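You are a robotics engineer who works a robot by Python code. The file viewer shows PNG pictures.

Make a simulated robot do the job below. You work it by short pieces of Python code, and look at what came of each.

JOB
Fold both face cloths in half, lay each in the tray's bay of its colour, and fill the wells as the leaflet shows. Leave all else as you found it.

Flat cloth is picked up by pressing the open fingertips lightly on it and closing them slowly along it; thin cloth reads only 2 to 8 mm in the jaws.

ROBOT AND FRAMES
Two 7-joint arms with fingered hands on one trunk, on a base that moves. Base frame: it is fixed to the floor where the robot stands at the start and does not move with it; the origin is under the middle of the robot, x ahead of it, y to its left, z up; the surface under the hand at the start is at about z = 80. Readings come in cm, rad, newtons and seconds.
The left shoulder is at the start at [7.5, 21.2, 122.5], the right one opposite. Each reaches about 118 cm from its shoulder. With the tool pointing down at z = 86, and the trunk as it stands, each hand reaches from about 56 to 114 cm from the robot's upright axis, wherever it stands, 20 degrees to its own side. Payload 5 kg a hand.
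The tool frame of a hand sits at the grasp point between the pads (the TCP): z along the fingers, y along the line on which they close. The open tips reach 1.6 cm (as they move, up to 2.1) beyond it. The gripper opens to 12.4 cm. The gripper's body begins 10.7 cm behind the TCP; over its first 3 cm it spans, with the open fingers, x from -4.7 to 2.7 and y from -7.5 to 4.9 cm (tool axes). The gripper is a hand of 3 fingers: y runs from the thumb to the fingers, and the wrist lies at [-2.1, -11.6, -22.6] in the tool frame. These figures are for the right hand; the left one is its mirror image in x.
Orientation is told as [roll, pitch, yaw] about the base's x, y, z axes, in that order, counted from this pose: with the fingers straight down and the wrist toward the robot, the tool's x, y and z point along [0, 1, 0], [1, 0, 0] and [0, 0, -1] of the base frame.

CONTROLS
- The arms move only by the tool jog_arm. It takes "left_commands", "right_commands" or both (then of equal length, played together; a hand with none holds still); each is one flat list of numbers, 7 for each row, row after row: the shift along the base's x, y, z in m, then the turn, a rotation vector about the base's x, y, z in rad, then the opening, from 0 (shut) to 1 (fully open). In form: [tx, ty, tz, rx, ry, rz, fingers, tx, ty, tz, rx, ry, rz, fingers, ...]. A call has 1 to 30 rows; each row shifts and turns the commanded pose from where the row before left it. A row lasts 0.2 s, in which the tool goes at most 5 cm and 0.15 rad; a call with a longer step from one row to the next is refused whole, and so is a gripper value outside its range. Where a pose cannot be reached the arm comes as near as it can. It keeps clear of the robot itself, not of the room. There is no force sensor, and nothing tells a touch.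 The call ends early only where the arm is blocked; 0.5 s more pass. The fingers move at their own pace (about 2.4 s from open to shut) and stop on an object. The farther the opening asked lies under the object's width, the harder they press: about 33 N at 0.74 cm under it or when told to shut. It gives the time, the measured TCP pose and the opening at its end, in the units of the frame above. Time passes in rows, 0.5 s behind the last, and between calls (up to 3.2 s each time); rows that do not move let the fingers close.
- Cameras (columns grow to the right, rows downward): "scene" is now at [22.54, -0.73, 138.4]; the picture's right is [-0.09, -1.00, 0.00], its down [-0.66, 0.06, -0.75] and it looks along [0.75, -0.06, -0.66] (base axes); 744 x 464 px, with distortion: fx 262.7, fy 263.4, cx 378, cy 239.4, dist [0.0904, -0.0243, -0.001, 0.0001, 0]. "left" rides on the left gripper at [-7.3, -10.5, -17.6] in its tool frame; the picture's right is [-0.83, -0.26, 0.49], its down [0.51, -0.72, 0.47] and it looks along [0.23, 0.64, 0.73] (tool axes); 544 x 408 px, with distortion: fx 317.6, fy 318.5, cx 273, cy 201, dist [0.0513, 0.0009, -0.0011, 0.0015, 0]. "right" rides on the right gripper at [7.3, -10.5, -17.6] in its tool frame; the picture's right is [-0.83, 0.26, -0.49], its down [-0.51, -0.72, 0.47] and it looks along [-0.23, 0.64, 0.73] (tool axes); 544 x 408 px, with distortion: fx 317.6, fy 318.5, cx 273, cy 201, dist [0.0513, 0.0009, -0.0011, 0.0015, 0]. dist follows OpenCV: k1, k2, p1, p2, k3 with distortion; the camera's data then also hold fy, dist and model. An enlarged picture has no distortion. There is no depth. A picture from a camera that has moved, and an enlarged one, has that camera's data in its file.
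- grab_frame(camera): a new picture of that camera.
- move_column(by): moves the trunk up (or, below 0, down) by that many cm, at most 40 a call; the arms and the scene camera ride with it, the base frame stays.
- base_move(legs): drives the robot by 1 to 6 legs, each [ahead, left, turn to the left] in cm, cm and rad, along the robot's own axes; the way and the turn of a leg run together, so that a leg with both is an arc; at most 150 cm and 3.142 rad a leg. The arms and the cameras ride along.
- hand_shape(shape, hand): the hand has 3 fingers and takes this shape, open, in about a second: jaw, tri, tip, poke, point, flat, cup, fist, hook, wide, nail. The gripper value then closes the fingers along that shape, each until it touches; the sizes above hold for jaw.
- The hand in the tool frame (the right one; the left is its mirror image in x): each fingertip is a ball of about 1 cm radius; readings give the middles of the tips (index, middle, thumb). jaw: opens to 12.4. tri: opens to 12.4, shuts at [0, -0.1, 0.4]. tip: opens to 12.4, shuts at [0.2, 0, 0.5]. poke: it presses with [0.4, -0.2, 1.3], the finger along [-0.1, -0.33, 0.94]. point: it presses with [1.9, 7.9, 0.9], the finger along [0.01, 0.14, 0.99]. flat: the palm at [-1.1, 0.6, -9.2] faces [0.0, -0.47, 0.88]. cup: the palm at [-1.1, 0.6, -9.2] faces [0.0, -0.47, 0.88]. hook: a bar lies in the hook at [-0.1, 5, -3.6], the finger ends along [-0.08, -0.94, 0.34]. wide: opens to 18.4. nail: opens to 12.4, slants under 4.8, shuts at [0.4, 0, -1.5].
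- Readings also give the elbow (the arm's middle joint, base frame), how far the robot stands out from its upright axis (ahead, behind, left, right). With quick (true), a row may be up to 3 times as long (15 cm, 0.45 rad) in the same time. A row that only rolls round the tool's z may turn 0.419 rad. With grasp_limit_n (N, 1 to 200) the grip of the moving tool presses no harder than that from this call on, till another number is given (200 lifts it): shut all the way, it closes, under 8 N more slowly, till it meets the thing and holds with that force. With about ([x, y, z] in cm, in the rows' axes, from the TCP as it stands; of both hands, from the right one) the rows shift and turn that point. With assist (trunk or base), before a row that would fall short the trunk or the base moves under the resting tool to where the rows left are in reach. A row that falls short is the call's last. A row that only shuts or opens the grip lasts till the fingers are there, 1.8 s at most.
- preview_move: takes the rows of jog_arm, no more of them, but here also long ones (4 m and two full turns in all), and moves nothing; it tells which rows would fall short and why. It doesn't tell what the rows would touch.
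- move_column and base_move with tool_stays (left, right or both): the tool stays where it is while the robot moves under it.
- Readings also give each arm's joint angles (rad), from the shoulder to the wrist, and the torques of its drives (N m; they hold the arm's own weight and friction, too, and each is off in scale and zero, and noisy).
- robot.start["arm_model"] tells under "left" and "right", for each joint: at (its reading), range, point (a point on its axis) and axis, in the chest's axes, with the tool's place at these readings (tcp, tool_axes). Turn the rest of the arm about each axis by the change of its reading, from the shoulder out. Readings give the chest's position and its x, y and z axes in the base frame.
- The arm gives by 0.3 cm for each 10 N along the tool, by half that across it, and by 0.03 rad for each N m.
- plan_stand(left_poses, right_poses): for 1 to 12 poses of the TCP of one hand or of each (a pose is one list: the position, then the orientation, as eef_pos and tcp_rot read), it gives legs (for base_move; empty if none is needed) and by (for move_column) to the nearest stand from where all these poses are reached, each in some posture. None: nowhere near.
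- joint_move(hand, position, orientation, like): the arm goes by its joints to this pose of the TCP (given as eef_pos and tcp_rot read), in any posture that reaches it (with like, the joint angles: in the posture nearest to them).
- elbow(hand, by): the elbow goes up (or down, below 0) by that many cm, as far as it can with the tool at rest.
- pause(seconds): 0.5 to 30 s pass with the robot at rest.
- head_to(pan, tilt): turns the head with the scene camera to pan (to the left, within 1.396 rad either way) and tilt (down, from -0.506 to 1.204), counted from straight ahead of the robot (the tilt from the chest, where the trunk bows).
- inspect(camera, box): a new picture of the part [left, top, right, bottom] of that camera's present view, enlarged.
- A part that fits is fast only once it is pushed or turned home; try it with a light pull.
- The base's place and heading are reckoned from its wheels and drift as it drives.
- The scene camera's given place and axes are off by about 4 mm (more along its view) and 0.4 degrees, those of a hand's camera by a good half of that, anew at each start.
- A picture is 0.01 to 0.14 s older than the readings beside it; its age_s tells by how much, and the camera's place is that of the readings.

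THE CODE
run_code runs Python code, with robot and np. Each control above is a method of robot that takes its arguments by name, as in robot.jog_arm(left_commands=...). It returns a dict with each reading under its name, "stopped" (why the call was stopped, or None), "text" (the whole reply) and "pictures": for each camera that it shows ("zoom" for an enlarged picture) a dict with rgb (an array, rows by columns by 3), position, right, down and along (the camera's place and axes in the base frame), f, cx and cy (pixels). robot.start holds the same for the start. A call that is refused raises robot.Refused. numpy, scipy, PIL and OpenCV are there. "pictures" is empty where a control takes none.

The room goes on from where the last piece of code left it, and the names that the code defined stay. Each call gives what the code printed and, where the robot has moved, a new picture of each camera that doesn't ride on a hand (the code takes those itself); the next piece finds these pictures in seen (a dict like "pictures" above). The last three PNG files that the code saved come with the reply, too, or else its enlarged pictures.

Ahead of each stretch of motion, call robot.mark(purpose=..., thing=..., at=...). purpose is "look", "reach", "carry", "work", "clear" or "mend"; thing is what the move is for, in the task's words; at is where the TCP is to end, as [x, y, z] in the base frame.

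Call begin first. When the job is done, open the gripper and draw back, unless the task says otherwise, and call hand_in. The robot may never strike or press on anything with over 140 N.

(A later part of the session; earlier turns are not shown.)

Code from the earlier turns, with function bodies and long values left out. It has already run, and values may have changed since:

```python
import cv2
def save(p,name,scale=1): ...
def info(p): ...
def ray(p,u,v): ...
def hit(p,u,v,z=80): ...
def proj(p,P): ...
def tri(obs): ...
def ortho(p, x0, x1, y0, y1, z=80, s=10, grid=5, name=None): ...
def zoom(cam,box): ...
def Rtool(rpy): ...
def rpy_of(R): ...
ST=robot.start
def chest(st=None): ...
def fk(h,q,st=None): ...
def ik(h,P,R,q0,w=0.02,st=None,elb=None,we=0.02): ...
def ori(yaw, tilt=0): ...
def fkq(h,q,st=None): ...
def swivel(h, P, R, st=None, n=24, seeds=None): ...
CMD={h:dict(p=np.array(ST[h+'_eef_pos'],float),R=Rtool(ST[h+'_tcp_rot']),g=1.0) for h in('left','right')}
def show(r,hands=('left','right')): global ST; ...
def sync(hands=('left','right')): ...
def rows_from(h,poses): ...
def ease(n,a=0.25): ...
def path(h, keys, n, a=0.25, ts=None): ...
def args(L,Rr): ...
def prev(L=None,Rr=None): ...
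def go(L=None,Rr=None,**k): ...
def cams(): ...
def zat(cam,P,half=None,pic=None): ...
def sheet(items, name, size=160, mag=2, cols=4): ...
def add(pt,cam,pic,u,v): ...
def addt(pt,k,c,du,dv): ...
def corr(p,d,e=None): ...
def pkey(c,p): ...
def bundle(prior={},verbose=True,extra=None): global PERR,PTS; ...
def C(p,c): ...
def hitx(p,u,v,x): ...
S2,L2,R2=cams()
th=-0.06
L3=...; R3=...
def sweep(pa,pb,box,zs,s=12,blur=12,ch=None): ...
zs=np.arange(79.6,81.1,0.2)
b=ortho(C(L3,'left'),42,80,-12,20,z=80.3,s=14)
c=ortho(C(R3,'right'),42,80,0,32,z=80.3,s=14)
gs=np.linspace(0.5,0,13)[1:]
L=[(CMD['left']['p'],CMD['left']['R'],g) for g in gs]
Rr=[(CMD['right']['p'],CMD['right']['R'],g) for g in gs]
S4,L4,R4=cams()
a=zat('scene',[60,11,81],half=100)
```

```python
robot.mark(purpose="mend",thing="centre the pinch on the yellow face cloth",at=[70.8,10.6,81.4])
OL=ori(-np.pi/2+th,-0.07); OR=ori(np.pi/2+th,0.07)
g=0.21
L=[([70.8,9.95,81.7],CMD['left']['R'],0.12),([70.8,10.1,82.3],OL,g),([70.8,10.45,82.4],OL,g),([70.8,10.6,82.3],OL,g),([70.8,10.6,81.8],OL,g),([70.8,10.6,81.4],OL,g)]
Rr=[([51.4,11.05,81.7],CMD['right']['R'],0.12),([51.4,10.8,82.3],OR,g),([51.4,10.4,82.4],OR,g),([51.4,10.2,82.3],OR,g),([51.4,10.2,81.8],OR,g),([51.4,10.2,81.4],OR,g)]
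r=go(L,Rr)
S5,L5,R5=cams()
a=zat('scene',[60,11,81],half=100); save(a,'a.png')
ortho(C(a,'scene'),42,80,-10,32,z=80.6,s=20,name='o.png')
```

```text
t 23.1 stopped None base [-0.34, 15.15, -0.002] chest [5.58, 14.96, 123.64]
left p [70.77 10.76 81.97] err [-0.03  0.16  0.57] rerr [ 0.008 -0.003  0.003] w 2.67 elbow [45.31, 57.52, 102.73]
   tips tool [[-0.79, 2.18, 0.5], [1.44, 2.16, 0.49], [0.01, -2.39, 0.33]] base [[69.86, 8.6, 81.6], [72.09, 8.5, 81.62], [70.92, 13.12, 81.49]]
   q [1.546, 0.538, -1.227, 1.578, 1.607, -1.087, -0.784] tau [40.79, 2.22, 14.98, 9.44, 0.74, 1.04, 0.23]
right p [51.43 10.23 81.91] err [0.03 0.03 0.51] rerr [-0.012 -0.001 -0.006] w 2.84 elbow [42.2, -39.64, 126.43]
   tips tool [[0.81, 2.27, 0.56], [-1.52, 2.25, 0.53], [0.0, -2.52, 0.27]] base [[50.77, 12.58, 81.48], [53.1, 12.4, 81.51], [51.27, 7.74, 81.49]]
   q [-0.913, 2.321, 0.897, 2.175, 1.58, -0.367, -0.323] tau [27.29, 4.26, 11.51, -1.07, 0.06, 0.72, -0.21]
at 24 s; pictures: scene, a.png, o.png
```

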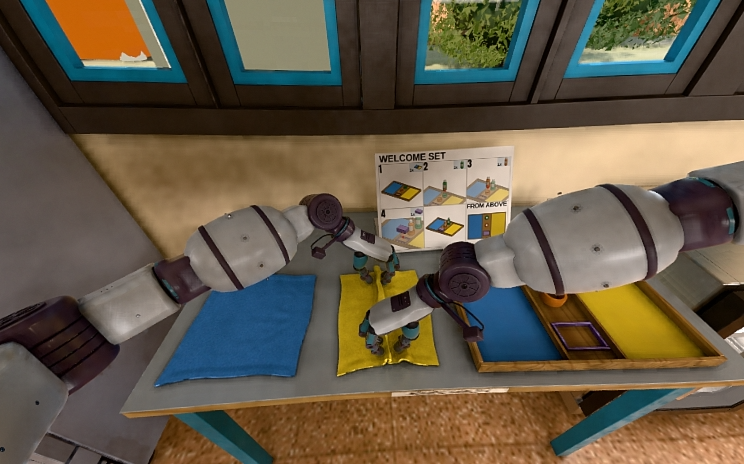

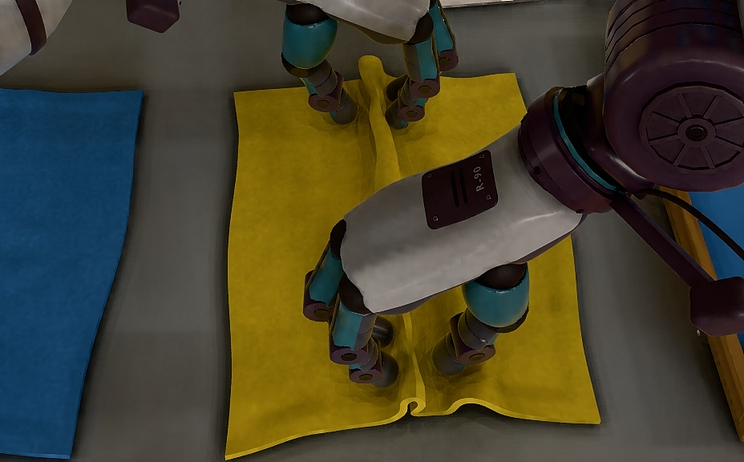

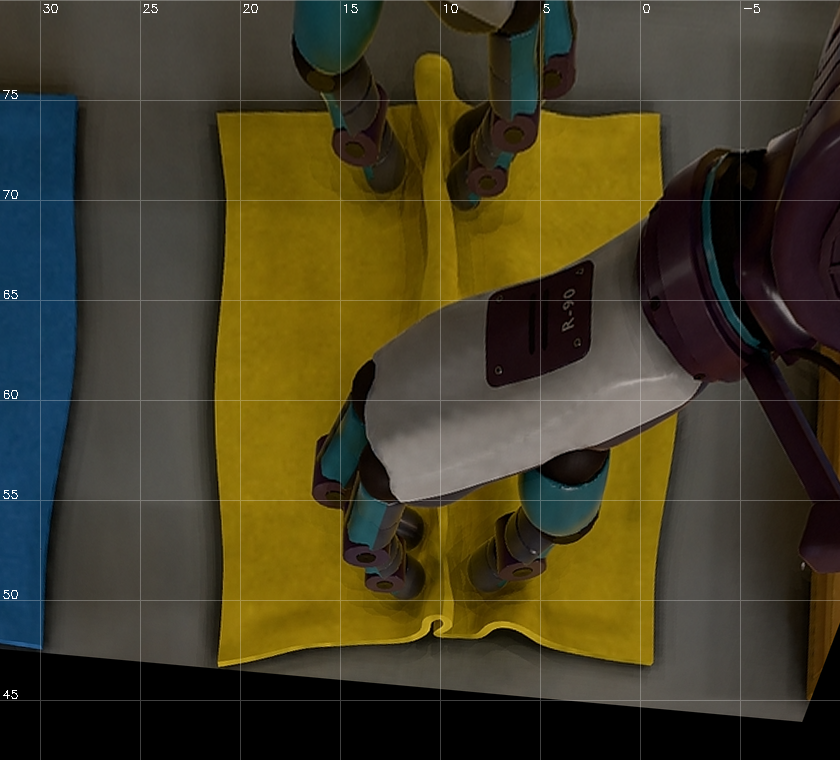

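```python
robot.mark(purpose="work",thing="fold the yellow face cloth in half",at=[70.0,-1,83])
gs=np.linspace(0.21,0,6)[1:]
L=[(CMD['left']['p'],CMD['left']['R'],g) for g in gs]; Rr=[(CMD['right']['p'],CMD['right']['R'],g) for g in gs]
r=go(L,Rr)
S6,L6,R6=cams()
a=zat('scene',[60,11,81],half=100); save(a,'a.png')
ortho(C(a,'scene'),42,80,-10,32,z=80.6,s=20,name='o.png')
save(np.hstack([L6['rgb'],R6['rgb']]),'b.png',1.3)
```

```text
t 25.8 stopped None base [-0.34, 15.14, -0.004] chest [5.67, 14.93, 123.63]
left p [70.8  10.62 81.64] err [0.   0.02 0.24] rerr [-0.001  0.002  0.003] w 0.51 elbow [45.35, 57.66, 102.39]
   tips tool [[-1.16, 1.0, 0.39], [1.47, 0.67, 0.18], [-0.19, -0.96, 0.13]] base [[69.58, 9.66, 81.32], [72.23, 9.86, 81.51], [70.66, 11.58, 81.44]]
   q [1.541, 0.538, -1.225, 1.578, 1.611, -1.084, -0.789] tau [41.75, 3.83, 16.85, 7.9, 0.2, 1.06, 0.27]
right p [51.43 10.3  81.59] err [0.03 0.1  0.19] rerr [-0.008  0.    -0.007] w 0.63 elbow [42.14, -39.37, 126.13]
   tips tool [[1.13, 1.14, 0.37], [-1.53, 0.81, 0.18], [0.14, -0.85, 0.13]] base [[50.38, 11.53, 81.3], [53.01, 11.02, 81.45], [51.23, 9.47, 81.41]]
   q [-0.918, 2.318, 0.897, 2.171, 1.585, -0.361, -0.335] tau [28.26, 1.82, 12.58, 2.8, 0.66, 0.81, 0.06]
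at 27 s; pictures: scene, a.png, o.png, b.png
```

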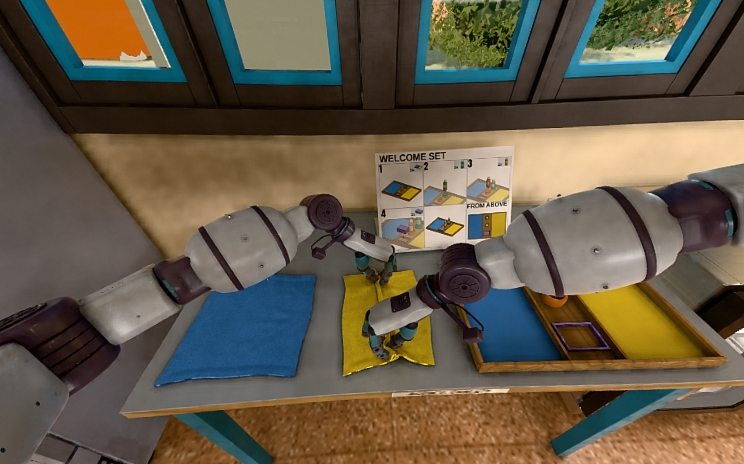

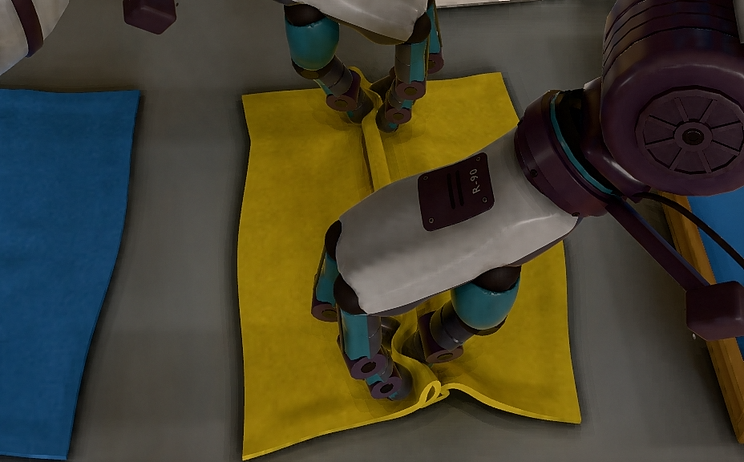

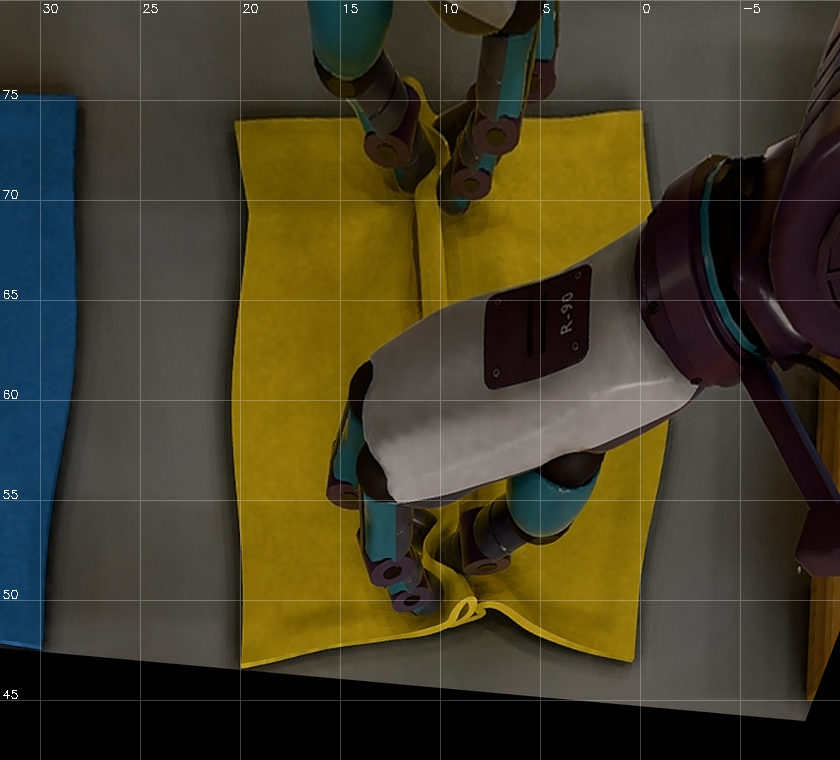

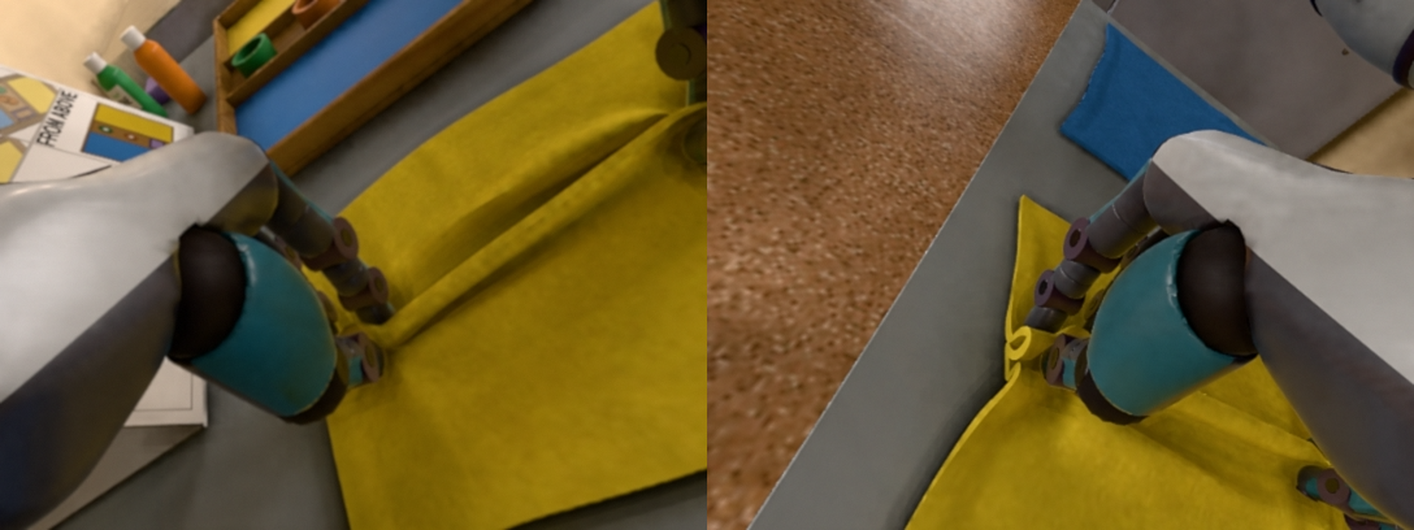

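```python
th=-0.04
def both(keys,n,xf=70.9,xn=51.3,ts=None,a=0.25,th_=None):
    t_=th if th_ is None else th_
    dy=t_*(xf-xn)/2
    L=path('left',[([xf,y+dy,z],ori(-np.pi/2+t_,t),g) for y,z,t,g in keys],n,ts=ts,a=a)
    Rr=path('right',[([xn,y-dy,z],ori(np.pi/2+t_,t),g) for y,z,t,g in keys],n,ts=ts,a=a)
    return L,Rr
def safe_go(L,Rr,**k):
    pr=robot.preview_move(**args(L,Rr))
    if 'every row is in reach' not in pr['text']:
        print(pr['text']); return None
    return go(L,Rr,**k)
L,Rr=both([(9.5,87,0,0),(4,93.5,0,0),(-3.5,95,0,0)],14,ts=[0.3,0.66,1])
r=safe_go(L,Rr)
S7,L7,R7=cams()
a=zat('scene',[60,-3,87],half=100); save(a,'a.png')
save(np.hstack([L7['rgb'],R7['rgb']]),'b.png',1.3)
```

```text
t 30.5 stopped None base [-0.34, 15.15, -0.004] chest [5.76, 14.9, 123.76]
left p [70.77 -3.95 94.99] err [-0.13 -0.06 -0.01] rerr [-0.004 -0.002 -0.   ] w 0.0 elbow [52.73, 46.06, 109.68]
   tips tool [[-0.88, 1.14, 0.5], [1.53, 0.83, 0.42], [0.07, -0.79, 0.2]] base [[69.85, -5.06, 94.49], [72.27, -4.84, 94.58], [70.87, -3.16, 94.79]]
   q [1.758, 0.279, -1.253, 1.51, 1.55, -1.19, -0.487] tau [48.62, -0.55, 20.16, 8.77, 0.62, 1.36, 0.31]
right p [51.46 -3.08 95.04] err [0.16 0.03 0.04] rerr [-0.004 -0.002 -0.005] w 0.0 elbow [27.84, -49.04, 128.9]
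   tips tool [[1.0, 0.71, 0.39], [-1.58, 1.12, 0.55], [-0.4, -0.65, 0.22]] base [[50.49, -2.33, 94.65], [53.09, -2.03, 94.49], [51.83, -3.75, 94.82]]
   q [-0.679, 1.967, 0.983, 2.243, 1.979, -0.773, -0.728] tau [24.88, 8.34, 16.08, 0.08, 0.76, 0.83, 0.0]
at 33 s; pictures: scene, a.png, b.png
```

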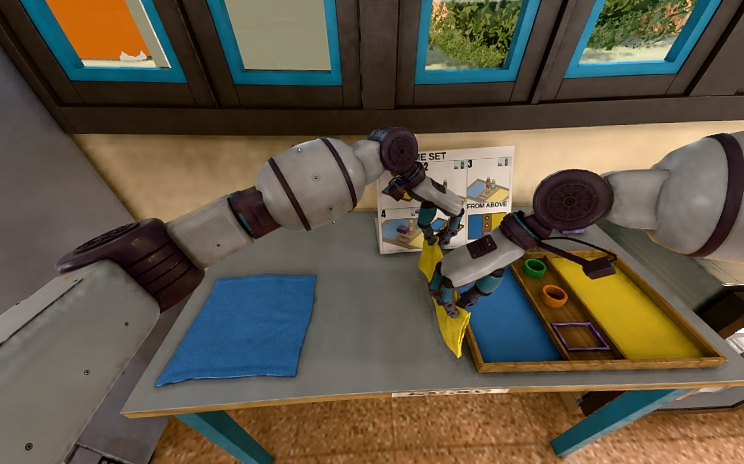

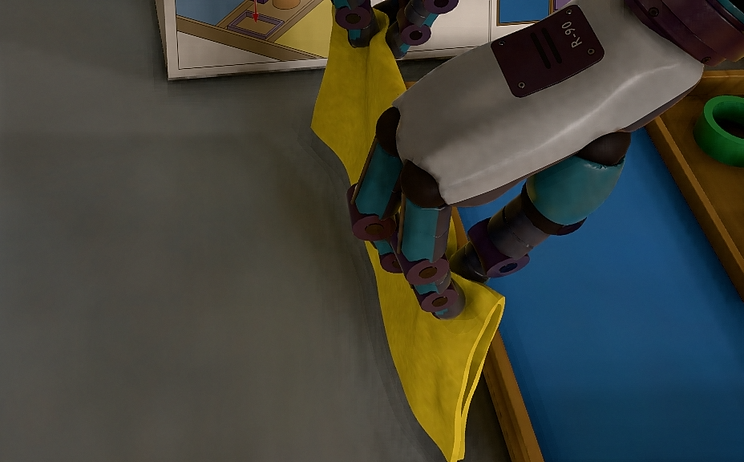

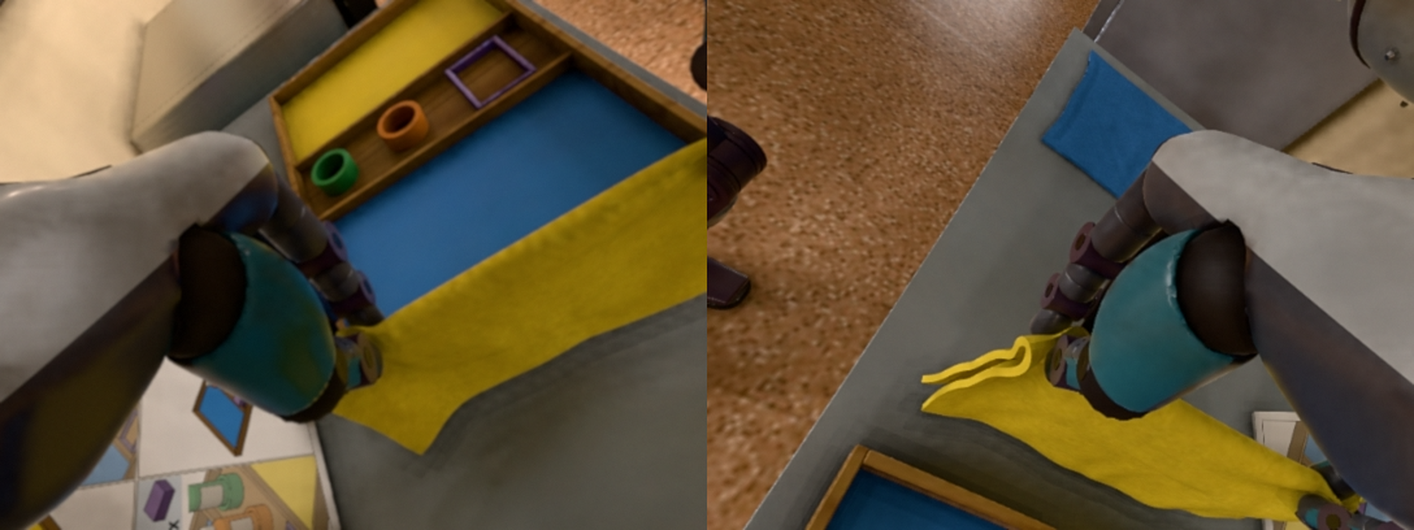

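```python
s7=C(a,'scene'); r7=C(R7,'right'); l7=C(L7,'left')
print('near corner L half',tri([(s7,449,462),(r7,215/1.3,380/1.3)]))
print('near corner R half',tri([(s7,463,460),(r7,215/1.3,408/1.3)]))
print('near apex',tri([(s7,503,298),(r7,(1022-707)/1.3,340/1.3)]))
print('far corner',tri([(s7,311,127),(l7,420/1.3,455/1.3)]))
b=zat('left',[70.8,-4,94.5],half=70,pic=L7); c=zat('right',[50.5,-3,93],half=90,pic=R7)
save(np.hstack([b['rgb'],c['rgb']]),'b.png',1.3)
d=zat('scene',[49,-3,88],half=50,pic=S7); save(d,'a.png')
```

```text
near corner L half (array([46.85729108, -3.70756264, 83.78798431]), [0.03929320456571333, 0.03929320456570422])
near corner R half (array([47.70218827, -4.98139574, 82.30645577]), [0.10914922222709263, 0.10914922222708587])
near apex (array([48.72989414, -4.60339514, 96.61332451]), [0.15325596957544654, 0.1532559695754413])
far corner (array([73.7790363 , -1.50436393, 82.69440472]), [0.002989770305082267, 0.002989770305075655])
at 33 s; pictures: b.png, a.png
```

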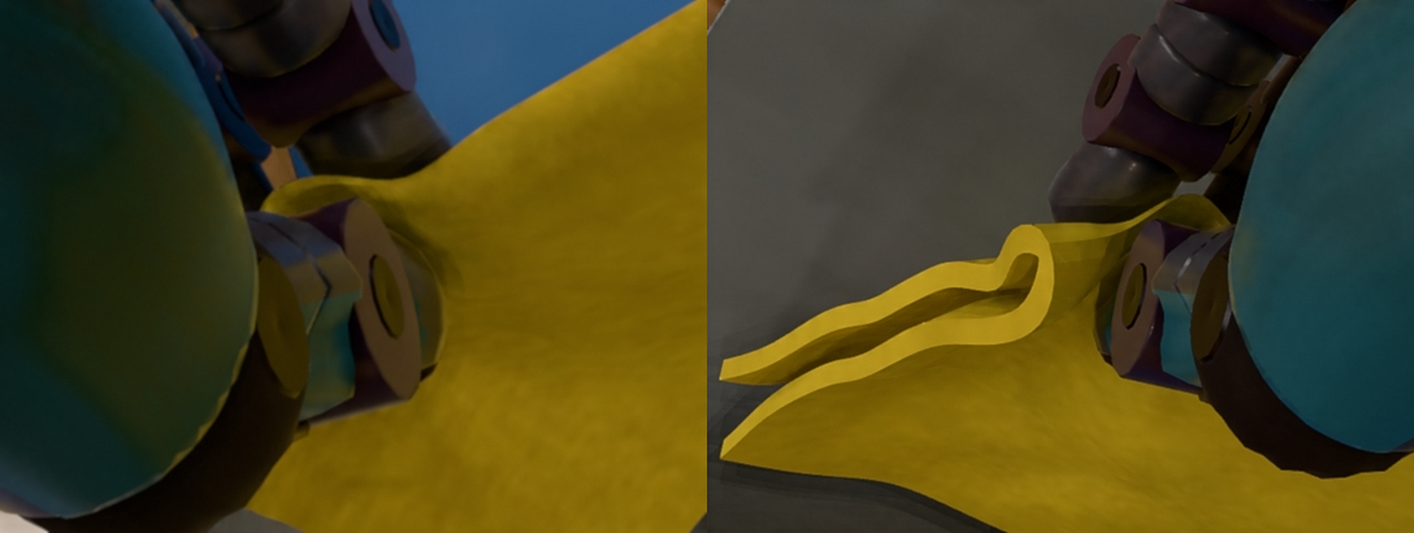

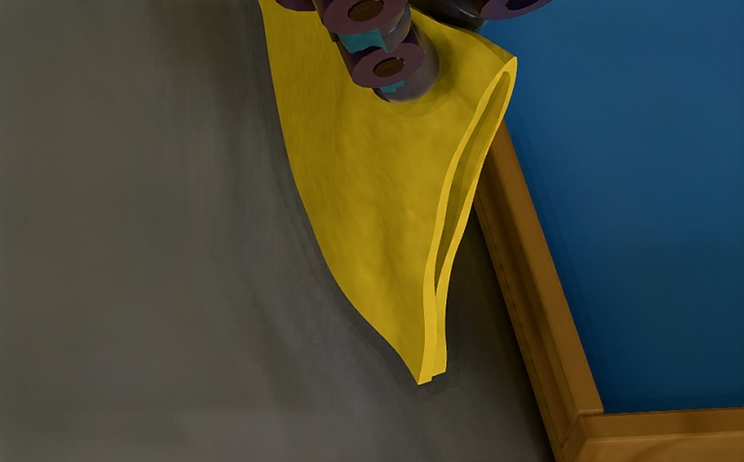

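```python
robot.mark(purpose="work",thing="fold the yellow face cloth in half",at=[70.9,8.2,83.4])
L,Rr=both([(-1.2,92.2,-0.08,0),(3.5,88.2,-0.25,0),(7.2,84.6,-0.4,0),(8.6,83.4,-0.42,0)],15,ts=[0.23,0.56,0.85,1])
r=safe_go(L,Rr)
S8,L8,R8=cams()
a=zat('scene',[60,3,81],half=100); save(a,'a.png')
save(np.hstack([L8['rgb'],R8['rgb']]),'b.png',1.3)
```

```text
t 36.9 stopped None base [-0.34, 15.15, -0.004] chest [5.76, 14.9, 123.8]
left p [70.95  8.21 83.37] err [ 0.05  0.   -0.03] rerr [ 0.003 -0.006 -0.001] w 0.0 elbow [41.32, 58.15, 97.11]
   tips tool [[-0.85, 1.06, 0.55], [1.61, 0.75, 0.45], [-0.05, -0.67, 0.08]] base [[70.06, 7.05, 83.28], [72.53, 7.28, 83.3], [70.93, 8.79, 83.02]]
   q [1.365, 0.546, -1.037, 1.56, 1.827, -0.96, -1.037] tau [42.61, 5.55, 18.4, 13.48, 1.3, 1.23, 0.15]
right p [51.22  9.11 83.52] err [-0.08  0.12  0.12] rerr [-0.007 -0.006 -0.004] w 0.0 elbow [47.87, -31.19, 129.06]
   tips tool [[1.1, 0.61, 0.45], [-1.6, 1.0, 0.64], [-0.35, -0.8, 0.19]] base [[50.15, 9.52, 82.83], [52.87, 9.69, 82.56], [51.53, 8.29, 83.69]]
   q [-0.881, 2.529, 1.002, 2.169, 1.417, -0.887, 0.024] tau [34.77, 0.13, 14.95, 1.15, 0.22, 0.53, -0.15]
at 37 s; pictures: scene, a.png, b.png
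```

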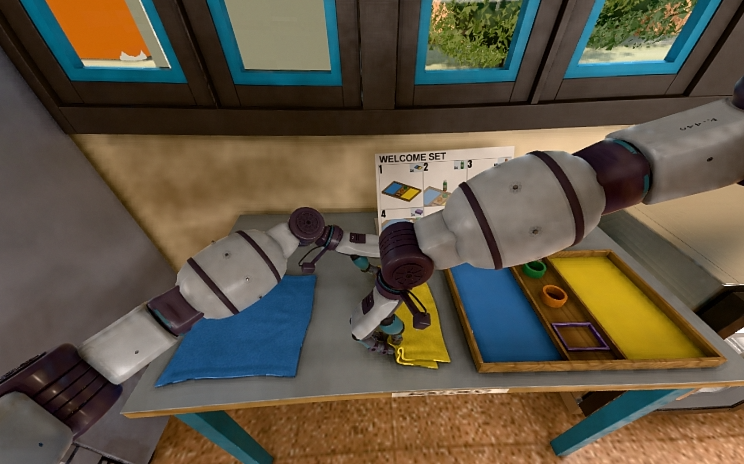

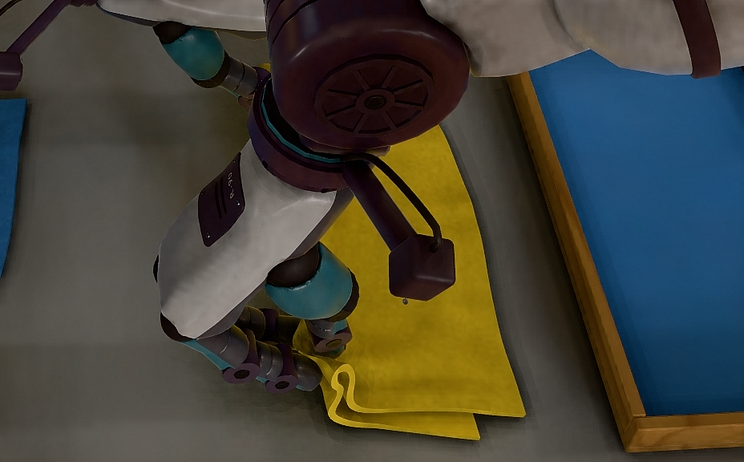

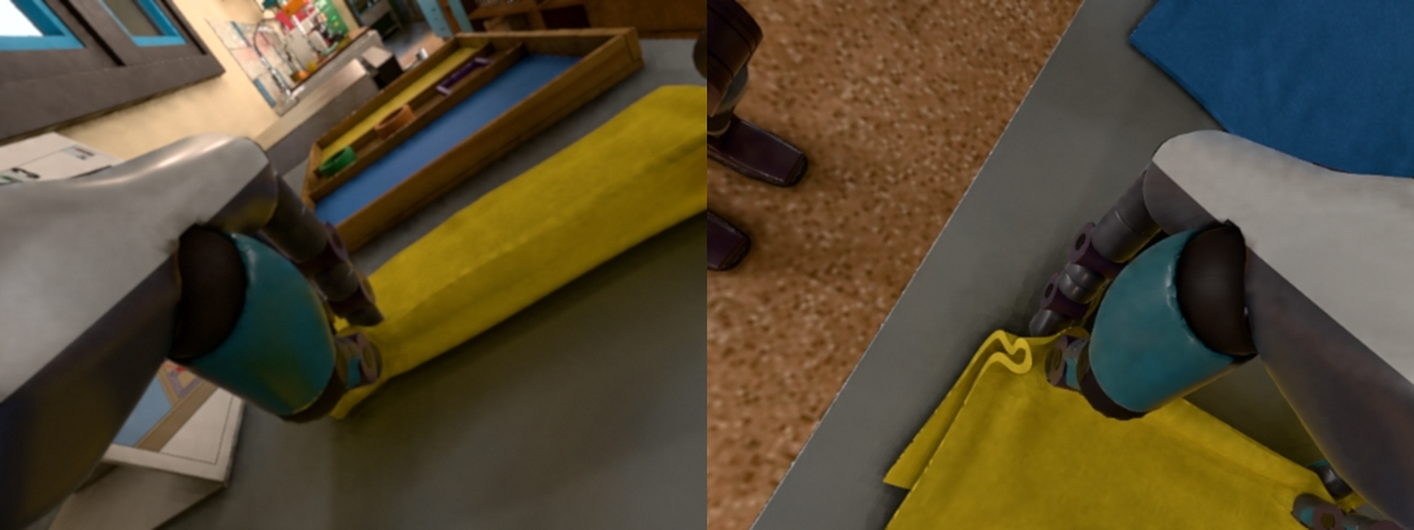

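```python
o1=ortho(C(a,'scene'),42,80,-12,18,z=80.6,s=18); o2=ortho(C(L8,'left'),42,80,-12,18,z=80.6,s=18); o3=ortho(C(R8,'right'),42,80,-12,18,z=80.6,s=18)
save(np.hstack([o1,o2,o3]),'o.png')
d=zat('scene',[49,5,82],half=45,pic=S8); save(d,'a.png')
```

```text
at 37 s; pictures: o.png, a.png
```

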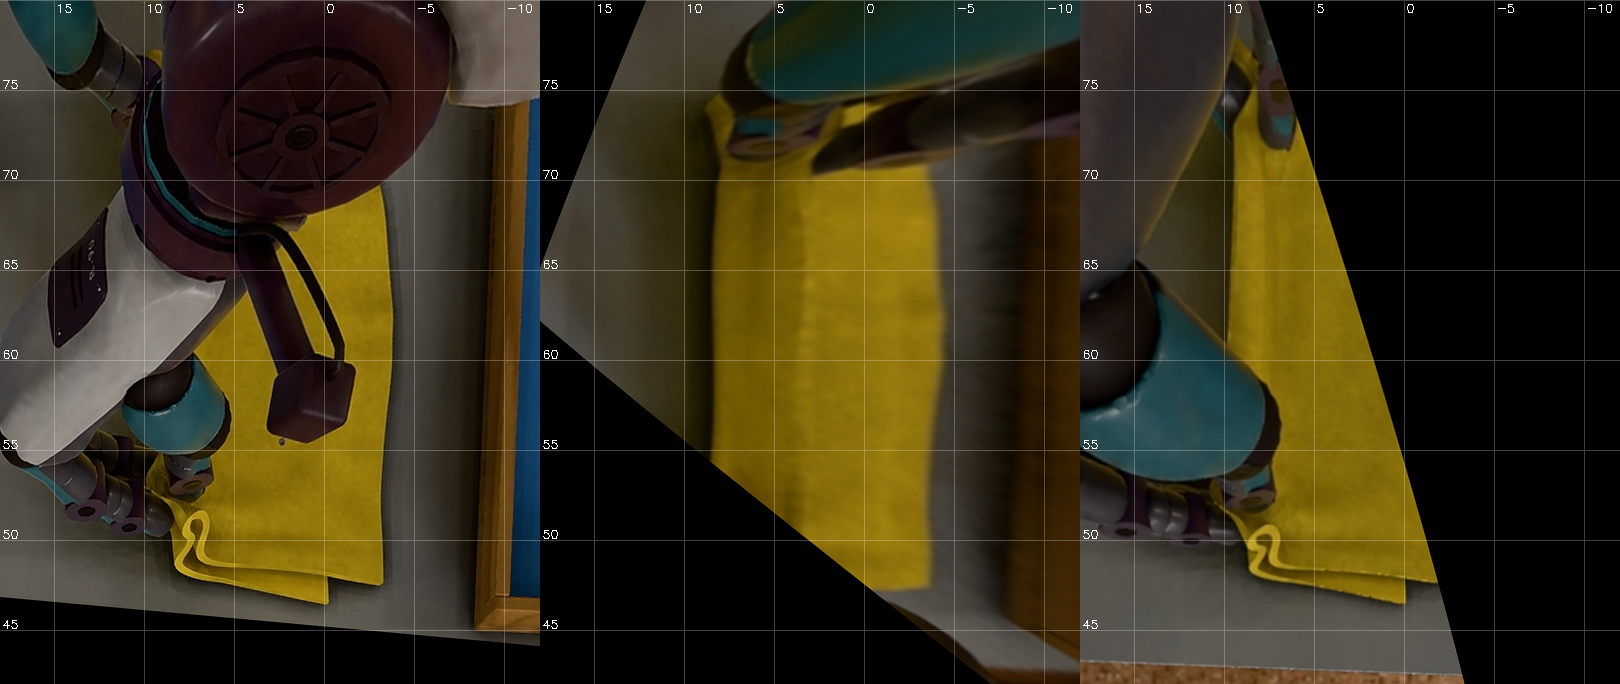

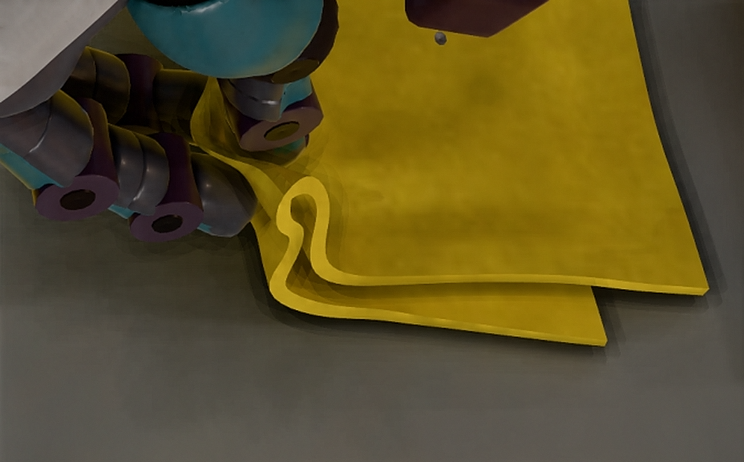

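```python
L,Rr=both([(12.2,82.9,-0.45,0)],6)
pr=prev(L,Rr)
```

```text
every row is in reach
left fingertips at the last pose, as now bent (base frame): [[69.9, 10.6, 82.8], [72.5, 11.0, 82.9], [70.9, 12.4, 82.4]]
right fingertips at the last pose, as now bent (base frame): [[50.4, 13.0, 82.3], [53.0, 13.2, 82.0], [51.7, 11.8, 83.1]]
at 37 s; pictures: scene
```

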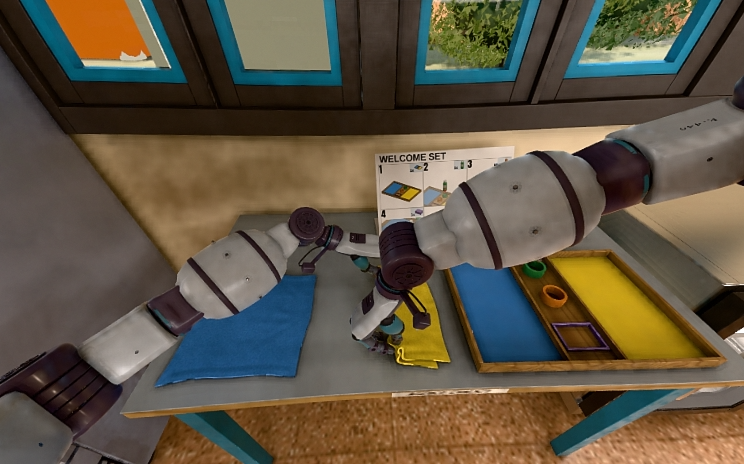

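```python
r=go(L,Rr)
S9,L9,R9=cams()
a=zat('scene',[60,5,81],half=100)
o1=ortho(C(a,'scene'),42,80,-10,20,z=80.6,s=18); o2=ortho(C(L9,'left'),42,80,-10,20,z=80.6,s=18); o3=ortho(C(R9,'right'),42,80,-10,20,z=80.6,s=18)
save(np.hstack([o1,o2,o3]),'o.png')
d=zat('scene',[49,7,82],half=45,pic=S9); save(d,'a.png')
```

```text
t 38.7 stopped None base [-0.34, 15.14, -0.004] chest [5.74, 14.88, 123.77]
left p [70.83 11.77 82.89] err [-0.07 -0.04 -0.01] rerr [ 0.005 -0.004  0.001] w 0.0 elbow [39.48, 60.42, 96.93]
   tips tool [[-0.85, 1.06, 0.55], [1.69, 0.72, 0.37], [-0.05, -0.67, 0.08]] base [[69.94, 10.61, 82.83], [72.49, 10.9, 82.9], [70.81, 12.34, 82.53]]
   q [1.328, 0.595, -0.995, 1.564, 1.888, -0.979, -1.112] tau [41.33, 6.75, 17.11, 12.12, 1.32, 0.87, 0.35]
right p [51.35 12.61 82.75] err [ 0.05  0.02 -0.15] rerr [-0.003 -0.003 -0.007] w 0.0 elbow [49.17, -29.82, 122.58]
   tips tool [[1.1, 0.61, 0.45], [-1.6, 1.0, 0.64], [-0.35, -0.8, 0.19]] base [[50.28, 13.01, 82.06], [53.0, 13.16, 81.77], [51.66, 11.79, 82.94]]
   q [-1.056, 2.559, 1.199, 2.129, 1.36, -1.066, 0.052] tau [34.81, -0.44, 15.28, 1.74, 0.45, 0.58, -0.02]
at 39 s; pictures: scene, o.png, a.png
```

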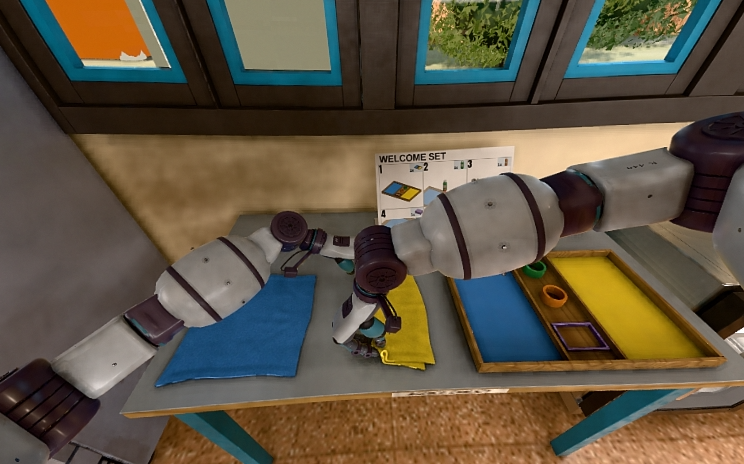

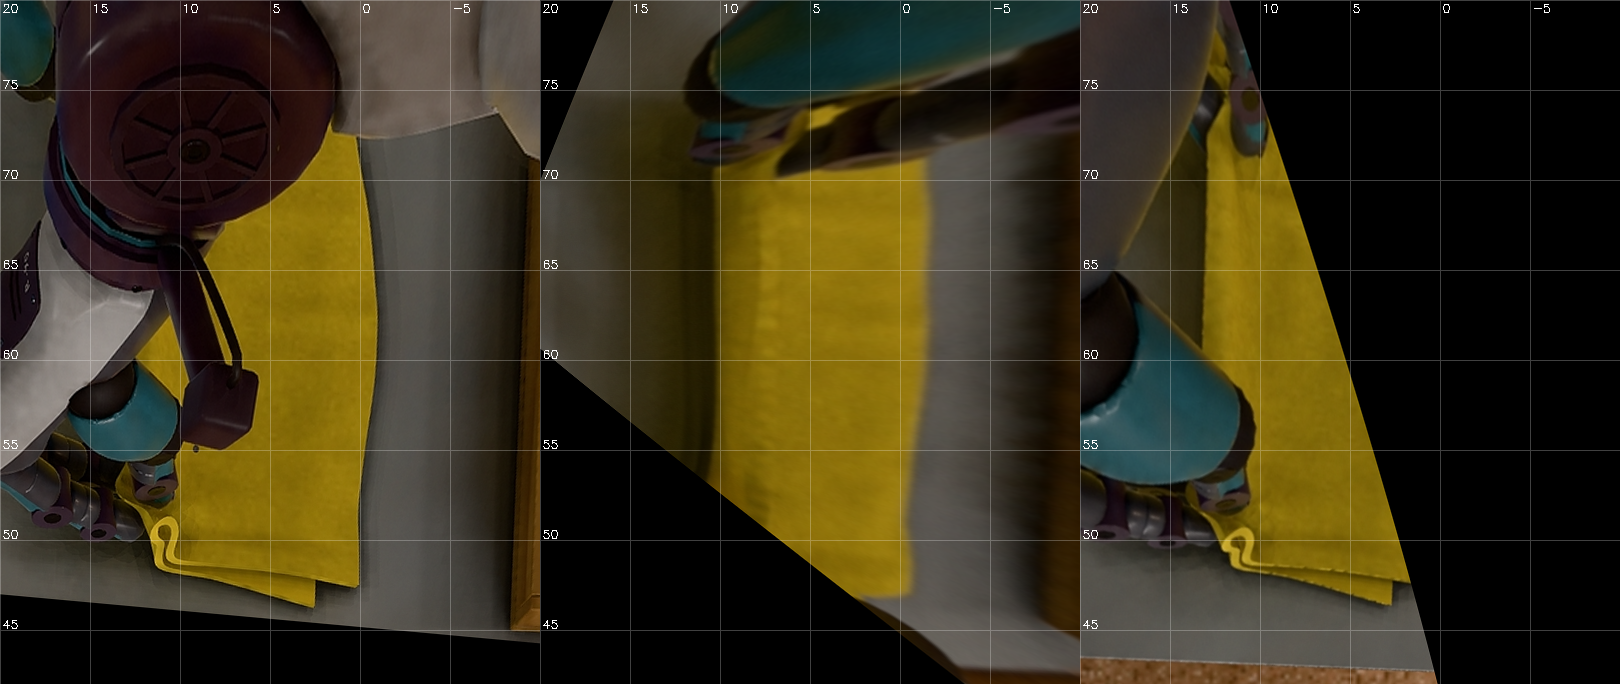

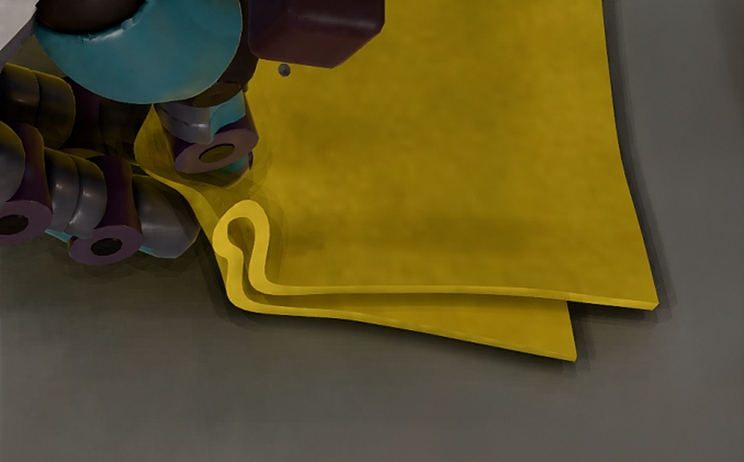

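```python
robot.mark(purpose="clear",thing="yellow face cloth",at=[70.9,14,90])
L,Rr=both([(12.2,83.1,-0.45,0.22)],1,a=0)
r=go(L,Rr)
S9,L9,R9=cams()
d=zat('scene',[49,7,82],half=45,pic=S9); save(d,'a.png')
save(np.hstack([L9['rgb'],R9['rgb']]),'b.png',1.3)
```

```text
t 39.3 stopped None base [-0.34, 15.15, -0.004] chest [5.76, 14.9, 123.76]
left p [71.04 11.89 83.03] err [ 0.14  0.08 -0.07] rerr [ 0.003 -0.003 -0.   ] w 2.15 elbow [39.73, 60.21, 96.37]
   tips tool [[-0.76, 2.03, 0.47], [1.63, 2.12, 0.41], [-0.01, -1.91, 0.36]] base [[70.2, 9.89, 83.47], [72.58, 9.74, 83.61], [71.11, 13.46, 81.88]]
   q [1.33, 0.597, -0.995, 1.566, 1.888, -0.981, -1.108] tau [40.82, 5.92, 18.49, 12.61, 1.34, 0.98, 0.27]
right p [51.4  12.62 82.92] err [ 0.1   0.03 -0.18] rerr [-0.002 -0.001 -0.008] w 2.0 elbow [49.44, -29.97, 122.71]
   tips tool [[0.91, 1.95, 0.51], [-1.6, 2.18, 0.43], [0.01, -1.86, 0.31]] base [[50.58, 14.19, 81.59], [53.1, 14.32, 81.61], [51.3, 10.81, 83.45]]
   q [-1.052, 2.559, 1.199, 2.129, 1.365, -1.066, 0.049] tau [34.76, -0.38, 16.7, 1.91, 0.2, 0.43, -0.07]
at 40 s; pictures: scene, a.png, b.png
```

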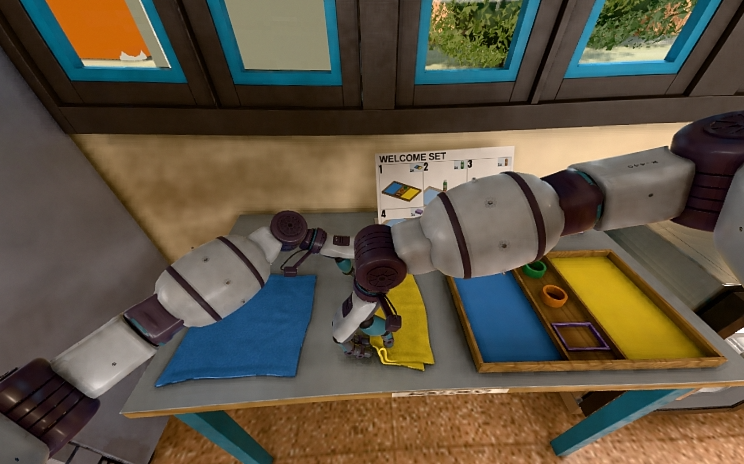

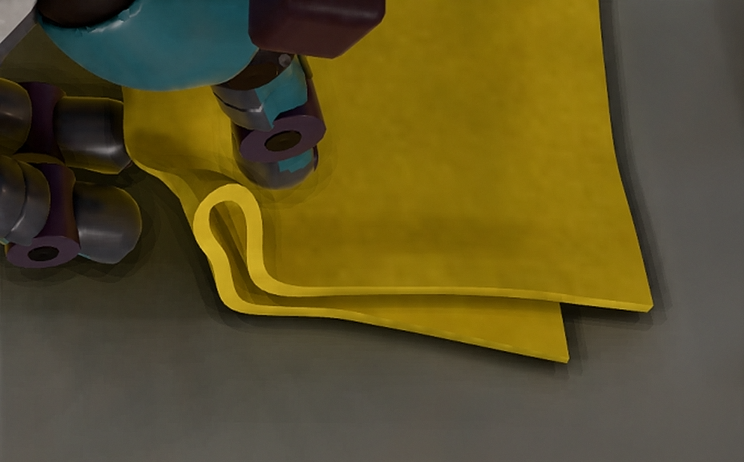

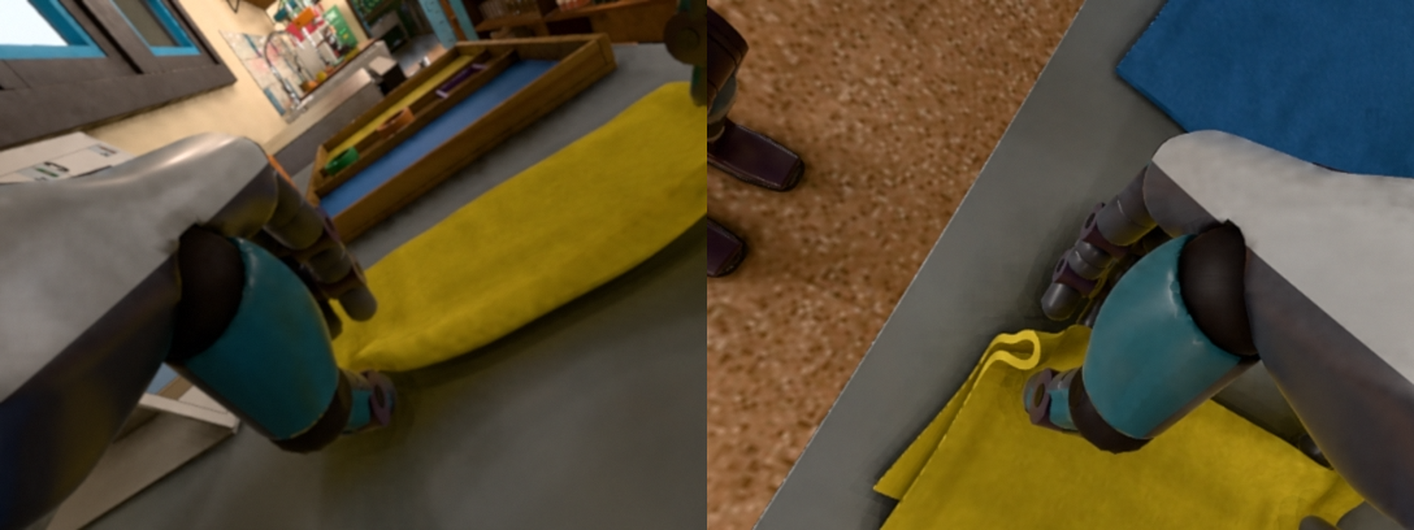

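```python
L,Rr=both([(14.3,84.0,-0.33,0.25),(16,86.5,-0.12,0.4),(16.5,89,0,0.5)],9,ts=[0.35,0.7,1])
r=safe_go(L,Rr)
if r is not None:
    robot.mark(purpose="reach",thing="blue face cloth",at=[72,42,81.5])
    p0={h:np.array(ST[h+'_eef_pos']) for h in CMD}
    r=robot.base_move(legs=[[0,25,0]])
    for h in CMD: CMD[h]['p']=CMD[h]['p']+np.array(r[h+'_eef_pos'])-p0[h]
    show(r)
    S10,L10,R10=cams()
    a=zat('scene',[60,8,81],half=100); save(a,'a.png')
    o1=ortho(C(S10,'scene'),42,80,-10,64,z=80.6,s=14); o2=ortho(C(L10,'left'),42,80,-10,64,z=80.6,s=14); o3=ortho(C(R10,'right'),42,80,-10,64,z=80.6,s=14)
    save(np.vstack([o1,o2,o3]),'o.png')
```

```text
t 42.0 stopped None base [-0.34, 15.15, -0.002] chest [5.76, 14.94, 123.82]
left p [70.85 16.32 89.06] err [-0.05  0.21  0.06] rerr [-0.    -0.003 -0.002] w 5.85 elbow [44.96, 61.28, 105.85]
   tips tool [[-0.94, 4.01, 0.47], [1.63, 3.97, 0.5], [0.13, -4.12, 0.43]] base [[69.74, 12.35, 88.59], [72.31, 12.28, 88.56], [71.16, 20.43, 88.63]]
   q [1.607, 0.62, -1.168, 1.663, 1.621, -1.218, -0.714] tau [43.43, 4.39, 19.66, 8.64, 0.82, 1.04, 0.2]
right p [51.29 17.   89.07] err [-0.01  0.11  0.07] rerr [-0.004 -0.004 -0.004] w 5.91 elbow [45.3, -35.65, 126.08]
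   tips tool [[0.82, 4.01, 0.49], [-1.56, 3.99, 0.46], [-0.02, -4.2, 0.39]] base [[50.65, 21.04, 88.56], [53.02, 20.92, 88.6], [51.13, 12.8, 88.7]]
   q [-0.953, 2.412, 1.15, 2.203, 1.501, -0.604, -0.091] tau [31.68, -0.29, 16.3, 1.07, 0.35, 1.22, 0.05]
t 45.0 stopped None base [0.06, 39.69, -0.003] chest [5.77, 39.49, 123.79]
left p [70.79 40.73 89.09] err [-0.05  0.21  0.06] rerr [-0.    -0.003 -0.003] w 6.17 elbow [45.14, 86.01, 106.24]
   tips tool [[-0.94, 4.01, 0.47], [1.61, 4.12, 0.5], [0.11, -4.23, 0.45]] base [[69.68, 36.76, 88.62], [72.22, 36.54, 88.59], [71.08, 44.95, 88.64]]
   q [1.607, 0.62, -1.168, 1.663, 1.621, -1.216, -0.714] tau [45.43, 4.69, 19.05, 8.33, 0.8, 0.96, 0.29]
right p [51.36 41.55 89.12] err [-0.01  0.11  0.07] rerr [-0.004 -0.003 -0.008] w 6.12 elbow [45.09, -11.24, 126.26]
   tips tool [[0.82, 4.01, 0.49], [-1.56, 3.99, 0.46], [-0.02, -4.2, 0.39]] base [[50.73, 45.59, 88.61], [53.11, 45.46, 88.65], [51.18, 37.35, 88.75]]
   q [-0.953, 2.412, 1.15, 2.201, 1.503, -0.604, -0.091] tau [32.3, -0.66, 16.8, 2.24, 0.38, 1.4, 0.08]
at 45 s; pictures: scene, a.png, o.png
```

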